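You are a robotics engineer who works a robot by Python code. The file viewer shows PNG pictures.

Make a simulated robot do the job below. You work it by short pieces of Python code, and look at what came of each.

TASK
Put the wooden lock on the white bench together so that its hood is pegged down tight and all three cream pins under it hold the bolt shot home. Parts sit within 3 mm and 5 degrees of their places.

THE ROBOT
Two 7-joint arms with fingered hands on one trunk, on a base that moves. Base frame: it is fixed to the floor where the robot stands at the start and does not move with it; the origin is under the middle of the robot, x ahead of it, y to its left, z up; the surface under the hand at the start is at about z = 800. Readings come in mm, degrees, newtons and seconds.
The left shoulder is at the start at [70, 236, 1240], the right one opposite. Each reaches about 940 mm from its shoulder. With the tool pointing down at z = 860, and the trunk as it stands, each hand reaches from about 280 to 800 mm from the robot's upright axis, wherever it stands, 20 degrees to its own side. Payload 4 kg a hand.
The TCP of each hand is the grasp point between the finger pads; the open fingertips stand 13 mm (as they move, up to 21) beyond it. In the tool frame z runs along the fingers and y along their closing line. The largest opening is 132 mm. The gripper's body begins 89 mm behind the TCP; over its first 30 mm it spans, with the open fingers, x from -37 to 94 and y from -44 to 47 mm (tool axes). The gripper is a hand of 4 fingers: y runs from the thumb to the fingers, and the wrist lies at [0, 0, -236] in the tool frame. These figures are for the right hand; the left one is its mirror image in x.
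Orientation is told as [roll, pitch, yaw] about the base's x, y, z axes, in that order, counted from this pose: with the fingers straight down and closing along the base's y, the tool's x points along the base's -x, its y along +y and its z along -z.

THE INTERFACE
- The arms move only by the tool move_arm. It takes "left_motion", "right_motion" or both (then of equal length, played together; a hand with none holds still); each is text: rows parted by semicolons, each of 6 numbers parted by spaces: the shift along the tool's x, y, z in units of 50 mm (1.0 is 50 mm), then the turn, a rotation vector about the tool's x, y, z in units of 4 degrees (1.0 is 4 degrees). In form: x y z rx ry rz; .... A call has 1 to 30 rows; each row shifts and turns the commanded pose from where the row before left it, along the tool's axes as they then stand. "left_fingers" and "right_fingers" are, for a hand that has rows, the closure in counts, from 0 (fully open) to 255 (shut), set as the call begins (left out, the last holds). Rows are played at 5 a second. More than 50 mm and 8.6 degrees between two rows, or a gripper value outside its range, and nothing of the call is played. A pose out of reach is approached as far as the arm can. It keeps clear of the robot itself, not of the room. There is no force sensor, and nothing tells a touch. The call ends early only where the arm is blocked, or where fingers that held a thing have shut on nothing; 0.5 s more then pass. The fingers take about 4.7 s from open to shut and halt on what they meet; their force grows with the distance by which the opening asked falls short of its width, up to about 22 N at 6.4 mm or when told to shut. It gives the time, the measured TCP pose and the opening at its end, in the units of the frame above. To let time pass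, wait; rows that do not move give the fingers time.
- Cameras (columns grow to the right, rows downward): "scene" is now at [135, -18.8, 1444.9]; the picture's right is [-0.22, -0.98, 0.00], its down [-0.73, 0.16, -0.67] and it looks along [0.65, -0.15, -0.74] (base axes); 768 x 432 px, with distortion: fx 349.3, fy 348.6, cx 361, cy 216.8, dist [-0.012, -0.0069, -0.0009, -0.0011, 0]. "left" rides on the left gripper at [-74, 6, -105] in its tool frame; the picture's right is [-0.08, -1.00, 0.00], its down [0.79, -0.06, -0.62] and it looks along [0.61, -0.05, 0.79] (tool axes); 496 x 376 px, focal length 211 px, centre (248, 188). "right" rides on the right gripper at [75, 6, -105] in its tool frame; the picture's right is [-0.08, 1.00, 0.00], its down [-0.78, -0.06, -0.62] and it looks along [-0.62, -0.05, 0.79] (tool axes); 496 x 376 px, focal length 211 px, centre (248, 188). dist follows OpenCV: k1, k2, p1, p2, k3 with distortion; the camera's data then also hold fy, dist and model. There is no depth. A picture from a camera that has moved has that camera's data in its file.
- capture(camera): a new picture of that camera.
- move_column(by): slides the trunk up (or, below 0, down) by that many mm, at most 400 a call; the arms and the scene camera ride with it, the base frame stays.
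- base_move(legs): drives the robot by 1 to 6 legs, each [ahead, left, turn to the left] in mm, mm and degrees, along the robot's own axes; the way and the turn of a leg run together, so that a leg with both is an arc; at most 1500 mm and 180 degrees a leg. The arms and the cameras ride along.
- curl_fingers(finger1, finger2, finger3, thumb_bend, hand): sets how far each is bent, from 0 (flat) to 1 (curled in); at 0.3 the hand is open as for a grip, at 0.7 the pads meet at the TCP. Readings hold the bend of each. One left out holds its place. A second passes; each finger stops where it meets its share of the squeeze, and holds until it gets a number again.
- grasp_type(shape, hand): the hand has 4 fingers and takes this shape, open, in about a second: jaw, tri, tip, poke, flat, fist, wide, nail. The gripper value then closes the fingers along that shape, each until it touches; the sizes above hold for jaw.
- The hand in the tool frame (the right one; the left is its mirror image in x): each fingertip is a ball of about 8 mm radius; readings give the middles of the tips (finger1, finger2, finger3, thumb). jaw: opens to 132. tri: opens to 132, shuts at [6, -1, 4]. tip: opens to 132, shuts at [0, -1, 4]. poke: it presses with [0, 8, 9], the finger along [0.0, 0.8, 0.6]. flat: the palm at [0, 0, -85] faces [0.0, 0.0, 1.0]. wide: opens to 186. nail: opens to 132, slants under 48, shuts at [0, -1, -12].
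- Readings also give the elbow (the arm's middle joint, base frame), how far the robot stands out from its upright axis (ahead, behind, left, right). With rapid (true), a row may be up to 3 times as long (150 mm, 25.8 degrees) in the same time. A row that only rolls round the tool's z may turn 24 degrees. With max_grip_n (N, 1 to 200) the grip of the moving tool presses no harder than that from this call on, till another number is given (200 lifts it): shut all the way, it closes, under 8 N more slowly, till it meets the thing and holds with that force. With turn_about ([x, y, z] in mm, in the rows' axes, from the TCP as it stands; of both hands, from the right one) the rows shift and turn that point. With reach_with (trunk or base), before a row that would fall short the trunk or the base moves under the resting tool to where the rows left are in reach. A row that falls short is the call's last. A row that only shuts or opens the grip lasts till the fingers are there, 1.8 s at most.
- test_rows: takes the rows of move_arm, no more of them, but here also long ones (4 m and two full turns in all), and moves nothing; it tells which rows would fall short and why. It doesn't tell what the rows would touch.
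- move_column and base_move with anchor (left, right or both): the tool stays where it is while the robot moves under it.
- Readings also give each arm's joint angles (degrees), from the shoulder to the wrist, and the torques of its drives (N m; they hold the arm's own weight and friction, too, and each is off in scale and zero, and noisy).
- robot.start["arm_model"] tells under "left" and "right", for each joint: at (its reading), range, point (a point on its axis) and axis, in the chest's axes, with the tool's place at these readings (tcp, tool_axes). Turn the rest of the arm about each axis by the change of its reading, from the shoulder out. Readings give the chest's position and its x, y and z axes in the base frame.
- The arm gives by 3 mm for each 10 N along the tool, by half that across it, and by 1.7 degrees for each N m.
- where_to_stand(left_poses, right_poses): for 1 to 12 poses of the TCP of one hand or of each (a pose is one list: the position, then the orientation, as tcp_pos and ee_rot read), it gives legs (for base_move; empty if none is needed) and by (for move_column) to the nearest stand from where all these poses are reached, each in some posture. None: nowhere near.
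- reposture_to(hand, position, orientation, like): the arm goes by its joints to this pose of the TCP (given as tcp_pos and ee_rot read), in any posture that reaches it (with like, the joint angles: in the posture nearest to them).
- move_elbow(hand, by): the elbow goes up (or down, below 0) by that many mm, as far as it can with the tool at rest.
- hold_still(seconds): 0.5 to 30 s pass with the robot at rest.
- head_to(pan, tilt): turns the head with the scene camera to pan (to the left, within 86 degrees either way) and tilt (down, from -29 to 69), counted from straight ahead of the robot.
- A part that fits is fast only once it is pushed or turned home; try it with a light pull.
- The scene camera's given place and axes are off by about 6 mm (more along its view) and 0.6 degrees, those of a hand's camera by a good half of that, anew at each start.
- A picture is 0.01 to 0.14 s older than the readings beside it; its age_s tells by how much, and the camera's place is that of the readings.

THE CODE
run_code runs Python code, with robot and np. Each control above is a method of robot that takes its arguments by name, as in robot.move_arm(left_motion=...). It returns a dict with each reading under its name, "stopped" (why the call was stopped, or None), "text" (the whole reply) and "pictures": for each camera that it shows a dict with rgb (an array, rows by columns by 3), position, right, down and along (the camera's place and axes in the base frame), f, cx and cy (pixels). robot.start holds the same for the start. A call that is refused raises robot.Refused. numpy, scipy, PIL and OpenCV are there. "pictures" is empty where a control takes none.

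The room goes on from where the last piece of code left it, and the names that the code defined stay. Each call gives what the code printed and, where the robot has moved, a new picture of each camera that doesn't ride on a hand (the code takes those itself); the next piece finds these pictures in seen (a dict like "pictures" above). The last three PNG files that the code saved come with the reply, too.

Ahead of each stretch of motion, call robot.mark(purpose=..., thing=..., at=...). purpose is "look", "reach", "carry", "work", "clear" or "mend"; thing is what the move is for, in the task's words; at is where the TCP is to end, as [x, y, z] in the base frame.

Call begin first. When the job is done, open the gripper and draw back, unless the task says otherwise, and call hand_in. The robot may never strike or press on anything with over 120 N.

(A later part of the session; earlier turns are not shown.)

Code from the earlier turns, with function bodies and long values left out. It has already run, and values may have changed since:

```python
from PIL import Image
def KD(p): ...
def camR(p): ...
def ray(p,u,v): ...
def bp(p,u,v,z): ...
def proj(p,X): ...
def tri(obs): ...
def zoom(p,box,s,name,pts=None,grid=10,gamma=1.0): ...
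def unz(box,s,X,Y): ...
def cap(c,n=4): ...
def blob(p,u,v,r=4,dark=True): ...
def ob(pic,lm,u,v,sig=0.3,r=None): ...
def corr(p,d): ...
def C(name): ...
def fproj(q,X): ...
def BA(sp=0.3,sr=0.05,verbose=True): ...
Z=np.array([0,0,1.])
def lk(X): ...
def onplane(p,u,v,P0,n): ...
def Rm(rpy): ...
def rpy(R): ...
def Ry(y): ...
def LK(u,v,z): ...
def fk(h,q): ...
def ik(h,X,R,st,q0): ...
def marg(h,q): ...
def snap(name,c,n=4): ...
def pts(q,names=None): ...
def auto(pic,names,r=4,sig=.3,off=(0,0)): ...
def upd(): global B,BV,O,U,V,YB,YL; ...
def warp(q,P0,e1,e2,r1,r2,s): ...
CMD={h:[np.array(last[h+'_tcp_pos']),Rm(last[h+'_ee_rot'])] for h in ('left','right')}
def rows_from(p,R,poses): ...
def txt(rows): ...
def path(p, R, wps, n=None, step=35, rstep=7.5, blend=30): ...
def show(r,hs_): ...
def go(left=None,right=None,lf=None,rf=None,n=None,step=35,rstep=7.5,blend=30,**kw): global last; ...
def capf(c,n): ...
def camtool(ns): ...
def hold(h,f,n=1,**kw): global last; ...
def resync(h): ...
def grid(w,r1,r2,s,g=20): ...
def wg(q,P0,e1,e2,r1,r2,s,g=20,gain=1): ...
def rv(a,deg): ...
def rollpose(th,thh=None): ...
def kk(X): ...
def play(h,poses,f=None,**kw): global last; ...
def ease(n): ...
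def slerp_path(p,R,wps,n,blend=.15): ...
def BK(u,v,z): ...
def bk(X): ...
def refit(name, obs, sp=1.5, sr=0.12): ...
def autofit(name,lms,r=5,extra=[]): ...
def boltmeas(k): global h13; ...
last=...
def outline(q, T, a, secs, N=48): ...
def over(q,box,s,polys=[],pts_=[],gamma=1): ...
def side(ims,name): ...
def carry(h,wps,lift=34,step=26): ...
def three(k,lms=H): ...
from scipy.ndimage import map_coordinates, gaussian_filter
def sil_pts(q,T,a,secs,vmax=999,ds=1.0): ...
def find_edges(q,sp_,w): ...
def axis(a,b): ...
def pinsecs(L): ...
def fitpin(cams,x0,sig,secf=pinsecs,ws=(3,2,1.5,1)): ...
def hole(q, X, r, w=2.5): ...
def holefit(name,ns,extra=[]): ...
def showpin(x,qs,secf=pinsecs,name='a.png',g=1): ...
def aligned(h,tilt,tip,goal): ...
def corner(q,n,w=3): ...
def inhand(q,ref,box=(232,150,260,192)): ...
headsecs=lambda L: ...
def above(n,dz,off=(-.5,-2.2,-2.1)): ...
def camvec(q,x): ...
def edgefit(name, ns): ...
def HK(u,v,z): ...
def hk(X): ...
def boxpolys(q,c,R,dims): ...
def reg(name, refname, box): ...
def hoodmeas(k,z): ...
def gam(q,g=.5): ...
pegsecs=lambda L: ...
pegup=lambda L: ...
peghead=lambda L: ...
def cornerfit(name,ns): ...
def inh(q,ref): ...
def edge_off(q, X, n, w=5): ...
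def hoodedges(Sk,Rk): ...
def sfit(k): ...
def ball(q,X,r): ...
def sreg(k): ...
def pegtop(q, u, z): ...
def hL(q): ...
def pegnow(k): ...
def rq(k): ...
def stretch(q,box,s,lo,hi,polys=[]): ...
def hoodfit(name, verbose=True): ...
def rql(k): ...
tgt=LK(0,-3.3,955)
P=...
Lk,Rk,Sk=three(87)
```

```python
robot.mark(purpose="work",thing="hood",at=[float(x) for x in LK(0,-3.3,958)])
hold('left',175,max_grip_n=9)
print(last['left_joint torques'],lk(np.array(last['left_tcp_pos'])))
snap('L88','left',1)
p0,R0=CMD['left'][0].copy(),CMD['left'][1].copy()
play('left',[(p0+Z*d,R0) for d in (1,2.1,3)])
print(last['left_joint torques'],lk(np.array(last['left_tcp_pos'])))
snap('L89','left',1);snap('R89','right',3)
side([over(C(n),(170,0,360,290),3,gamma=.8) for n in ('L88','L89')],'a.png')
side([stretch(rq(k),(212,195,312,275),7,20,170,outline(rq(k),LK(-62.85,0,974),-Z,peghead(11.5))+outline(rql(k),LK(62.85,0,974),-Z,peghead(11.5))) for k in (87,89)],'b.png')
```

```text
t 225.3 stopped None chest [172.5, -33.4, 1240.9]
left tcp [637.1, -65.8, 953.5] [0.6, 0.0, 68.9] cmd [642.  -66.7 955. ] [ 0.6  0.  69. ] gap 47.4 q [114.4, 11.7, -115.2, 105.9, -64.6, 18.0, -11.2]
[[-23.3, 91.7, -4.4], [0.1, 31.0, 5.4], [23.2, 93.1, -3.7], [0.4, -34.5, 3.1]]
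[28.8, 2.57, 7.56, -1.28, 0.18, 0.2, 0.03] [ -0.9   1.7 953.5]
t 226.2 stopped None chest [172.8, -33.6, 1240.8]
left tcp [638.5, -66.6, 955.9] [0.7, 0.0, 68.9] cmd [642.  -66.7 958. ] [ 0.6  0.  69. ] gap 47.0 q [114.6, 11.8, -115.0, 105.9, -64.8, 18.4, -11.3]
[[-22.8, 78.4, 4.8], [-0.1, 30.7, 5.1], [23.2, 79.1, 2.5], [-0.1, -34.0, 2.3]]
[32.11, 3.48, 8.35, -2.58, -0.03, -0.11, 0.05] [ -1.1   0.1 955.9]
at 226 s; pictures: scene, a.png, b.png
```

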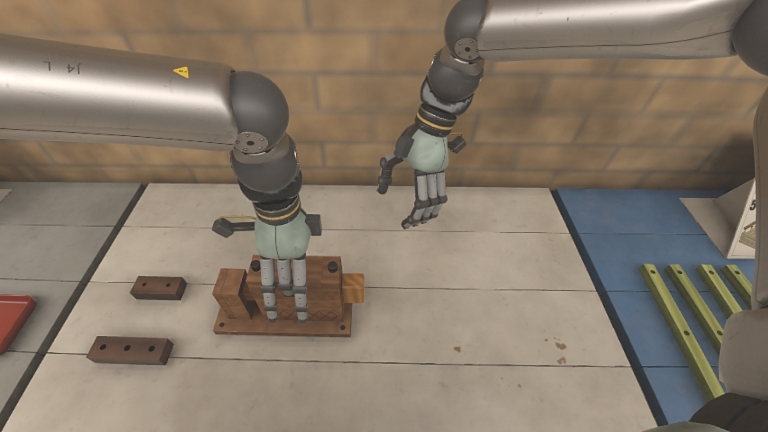

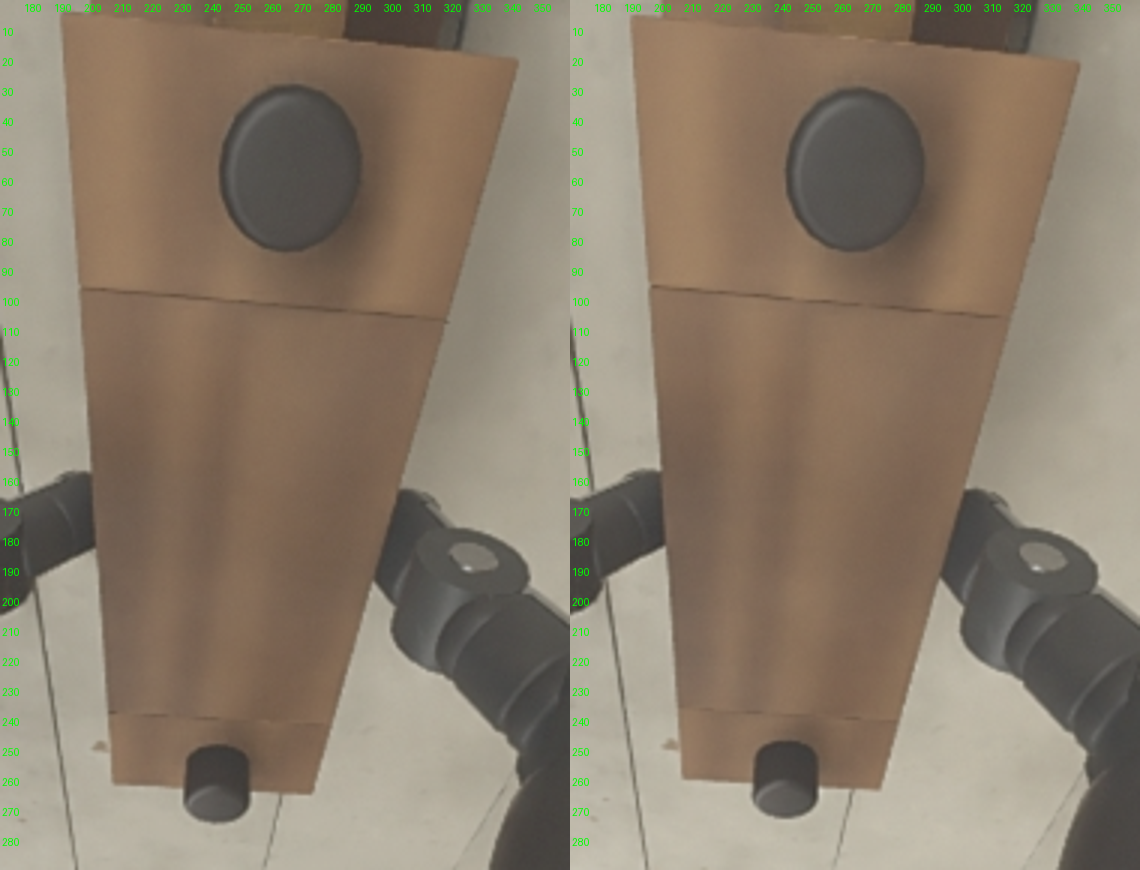

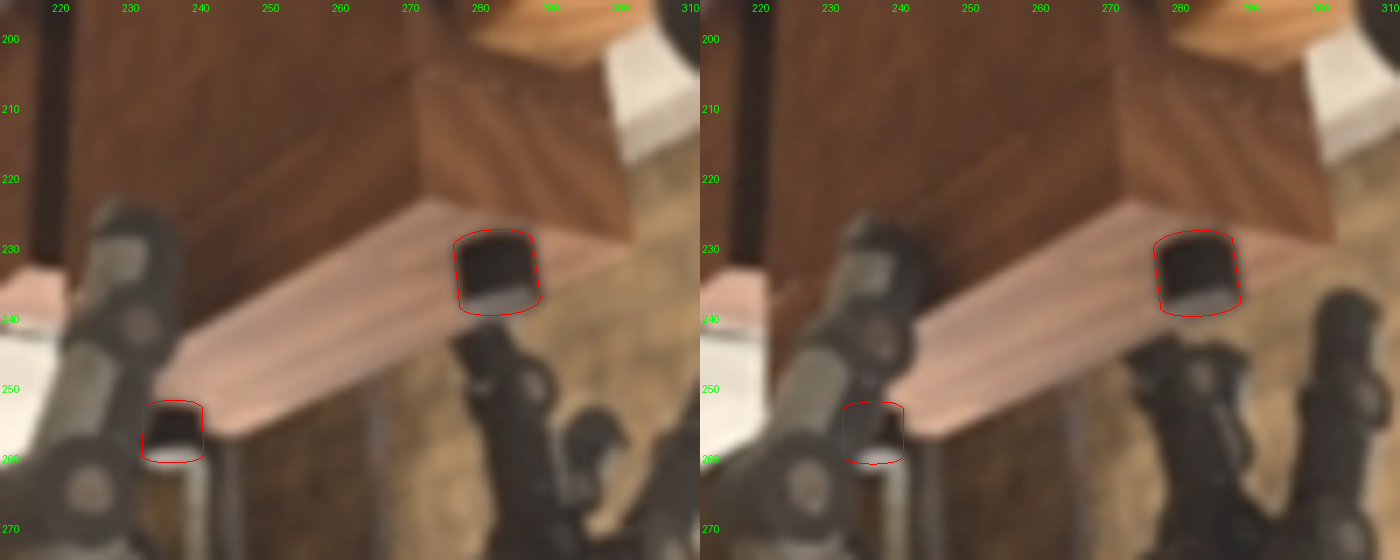

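```python
tgt=LK(150,40,1110)
robot.mark(purpose="clear",thing="hood",at=[float(x) for x in tgt])
P=[(0,-3.3,957.5),(0,-3.3,957.5),(0,-3.3,959),(0,-3.3,966),(0,-3,982),(4,-2,1004),(14,1,1028),(32,6,1051),(56,13,1071),(84,21,1087),(111,29,1099),(133,35,1106),(146,39,1109),(150,40,1110)]
play('left',[(LK(u,v,z),Rm([.6,0,YL])) for u,v,z in P],f=0,max_grip_n=200)
Lk,Rk,Sk=three(90)
Sq=sfit(90);Rq=rq(90);hoodedges(Sq,Rq)
for u in (62.85,-62.85):
    fitpin([(Sq,999),(Rq if u<0 else rql(90),999)],np.array([u,0,974.3,0,0,11.5]),np.array([.6,.6,2,.5,.5,.3]),peghead)
Image.fromarray(Lk['rgb']).resize((992,752)).save('a.png')
side([over(C('S52'),(205,240,375,345),4,gamma=.8),over(Sq,(205,240,375,345),4,gamma=.8)],'b.png')
side([stretch(rq(k),(195,115,320,275),5,10,170) for k in (55,90)],'c.png')
```

```text
t 231.3 stopped None chest [172.8, -30.0, 1239.2]
left tcp [652.8, 89.6, 1108.9] [0.6, 0.0, 68.9] cmd [ 655.2   88.8 1110. ] [ 0.6  0.  69. ] gap 132.2 q [138.8, 33.9, -120.1, 114.6, -73.8, 35.9, -29.1]
[[-23.0, 101.4, -12.1], [-0.3, 74.7, 4.8], [23.7, 102.1, -11.1], [0.2, -75.6, 4.2]]
S90 refit [-0.2, -0.11, -0.49, -0.01, 0.0, 0.0] rms 0.08
scene back edge [1.04, 1.06, 0.75] right cam corners [0.89, 0.33] housing corner [1.95]
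top [ 62.53   0.37 975.21] tilt [-0.02 -0.01] L 11.5 sd [0.21 0.21 0.26 0.49 0.49 0.24] tip [ 62.52   0.37 963.69] n [35, 28] rms 0.23
top [-63.03   0.   971.25] tilt [-0.19 -0.33] L 8.1 sd [0.19 0.2  0.31 0.54 0.64 0.39] tip [-63.05  -0.05 963.15] n [33, 38] rms 0.75
at 231 s; pictures: scene, a.png, b.png, c.png
```

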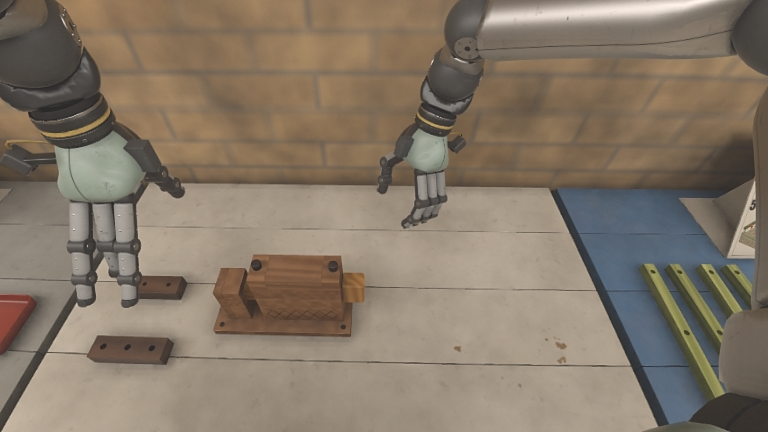

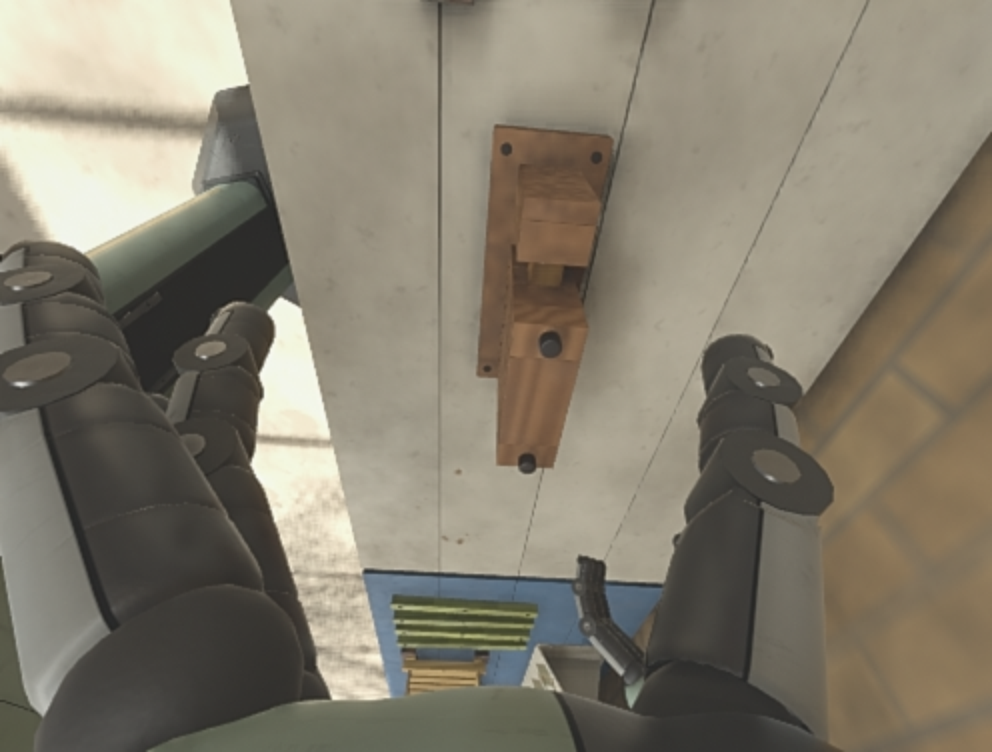

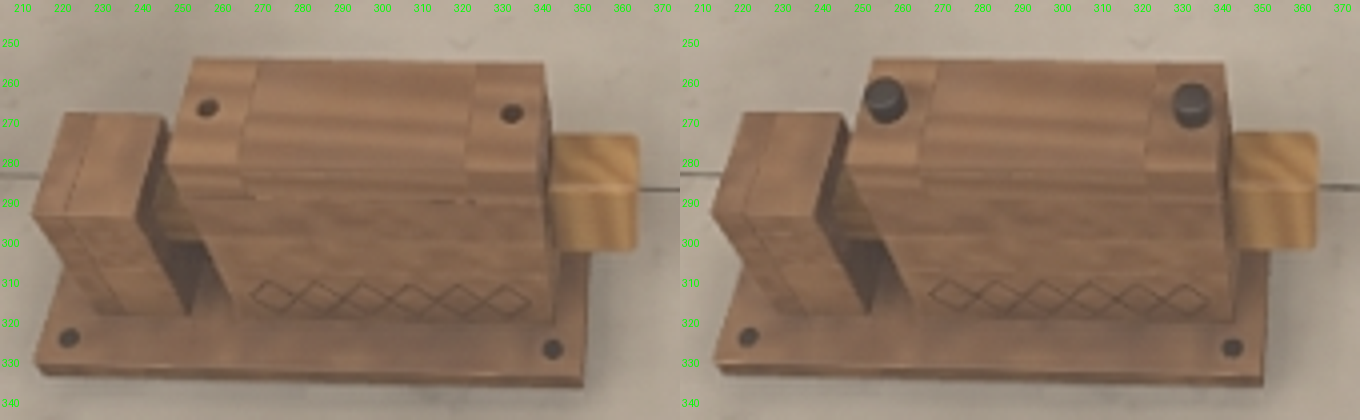

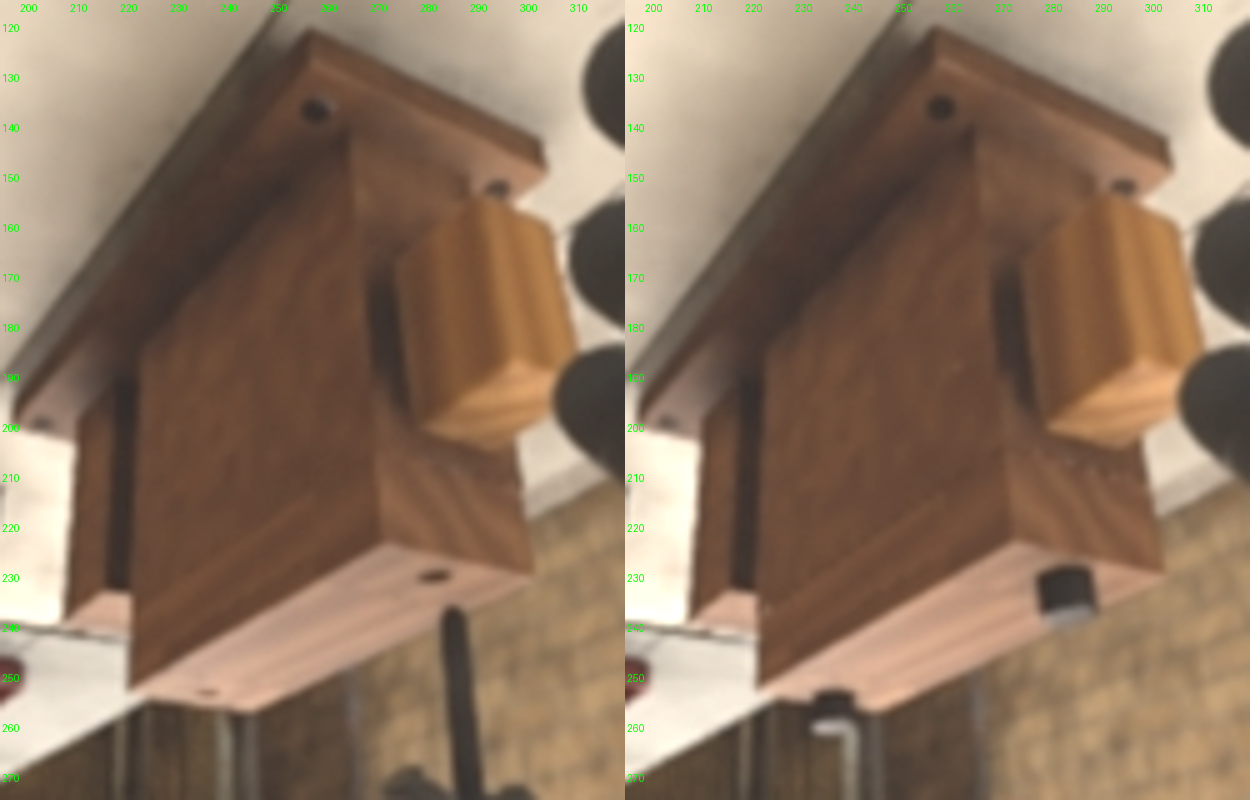

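```python
def edge_rows(q,cols,r0,r1,sign):
    g=q['rgb'].astype(float).mean(2);t=np.arange(r0,r1,.05);o=[]
    for c in cols:
        p=map_coordinates(g,[t,np.full_like(t,c)],order=3);d=sign*(p[20:]-p[:-20]);w=np.clip(d-.5*d.max(),0,None);o.append((w*t[10:-10]).sum()/w.sum())
    return np.mean(o)
snap('R91','right',12)
for k in (78,79,80,82,84,85,86,87,90,91):
    q=rq(k);c=proj(q,LK(62.85,0,962.45))[0];c2=proj(q,LK(-62.85,0,962.45))[0]
    b=edge_rows(q,c[0]+np.array([-1.5,-.5,.5,1.5]),c[1]-3.5,c[1]+2.5,-1)-c[1];t=edge_rows(q,c[0]+np.array([-1.5,-.5,.5]),c[1]+3,c[1]+8,1)-c[1]
    h=edge_rows(q,c[0]+np.array([14,16,18,20]),c[1]-4,c[1]+5,-1)-c[1]
    b2=edge_rows(q,c2[0]+np.array([-1.5,-.5,.5,1.5]),c2[1]-4.5,c2[1]+2.5,-1)-c2[1];t2=edge_rows(q,c2[0]+np.array([-.5,.5,1.5]),c2[1]+4,c2[1]+11,1)-c2[1]
    print(k,'left: bottom %.2f top %.2f hood %.2f | right: bottom %.2f top %.2f'%(b,t,h,b2,t2))
for k,u in ((55,-62.85),(55,62.85),(69,62.85)):
    q=rq(k);c=proj(q,LK(u,0,962.45))[0]
    print('hole',k,u,(edge_rows(q,c[0]+np.array([-.5,.5]),c[1]-3,c[1]+1.5,-1)+edge_rows(q,c[0]+np.array([-.5,.5]),c[1]-.5,c[1]+3,1))/2-c[1])
for u in (62.85,-62.85):
    q=rq(91);c=proj(q,LK(u,0,962.45))[0];d=q['position']-LK(u,0,962.45);d[2]=0;d/=np.linalg.norm(d)
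    print(u,[round(float(proj(q,LK(u,0,z)+7.5*d)[0][1]-c[1]),2) for z in (962.45,963.45,973.45,974.45)])
snap('S91','scene',8);Sq=sfit(91)
for u in (62.85,-62.85):
    fitpin([(Sq,999)],np.array([u,0,974.3,0,0,11.5]),np.array([.3,.1,2,.3,.3,.1]),peghead)
side([over(Sq,(245,252,270,277),20,gamma=.7),over(Sq,(320,253,345,278),20,gamma=.7)],'a.png')
```

```text
78 left: bottom -0.28 top 5.81 hood 0.45 | right: bottom -0.53 top 9.10
79 left: bottom -0.24 top 5.64 hood 0.58 | right: bottom -0.47 top 9.16
80 left: bottom -0.13 top 6.15 hood 0.44 | right: bottom -0.54 top 9.14
82 left: bottom 0.06 top 6.35 hood 0.72 | right: bottom -0.43 top 9.38
84 left: bottom 0.03 top 6.34 hood 0.69 | right: bottom -0.42 top 9.38
85 left: bottom 0.12 top 6.29 hood 0.76 | right: bottom -0.43 top 9.42
86 left: bottom 0.18 top 6.32 hood 0.89 | right: bottom -1.35 top 6.89
87 left: bottom -0.17 top 6.15 hood 0.72 | right: bottom -1.45 top 7.03
90 left: bottom 0.14 top 6.29 hood 0.90 | right: bottom -1.31 top 7.13
91 left: bottom 0.15 top 6.31 hood 0.88 | right: bottom -1.31 top 7.13
hole 55 -62.85 0.4324549496293173
hole 55 62.85 0.5403568091957709
hole 69 62.85 0.632562914629375
62.85 [-1.18, -0.6, 5.31, 5.91]
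-62.85 [-2.03, -1.3, 6.09, 6.84]
S91 refit [-0.22, -0.11, -0.5, -0.01, 0.0, 0.0] rms 0.08
top [ 62.73  -0.   973.93] tilt [-0.02 -0.01] L 11.5 sd [0.19 0.1  0.39 0.3  0.3  0.1 ] tip [ 62.73  -0.01 962.42] n [35] rms 0.18
top [-62.89   0.   973.87] tilt [-0.01  0.  ] L 11.5 sd [0.17 0.1  0.41 0.3  0.3  0.1 ] tip [-62.89   0.   962.38] n [35] rms 0.14
at 231 s; pictures: a.png
```

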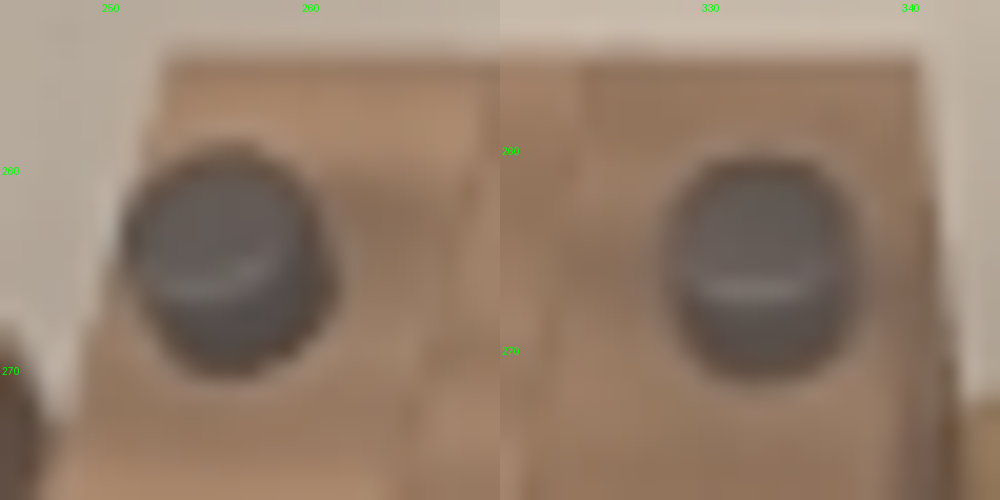

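Request:
hand_in()

```text
Handed in.
```

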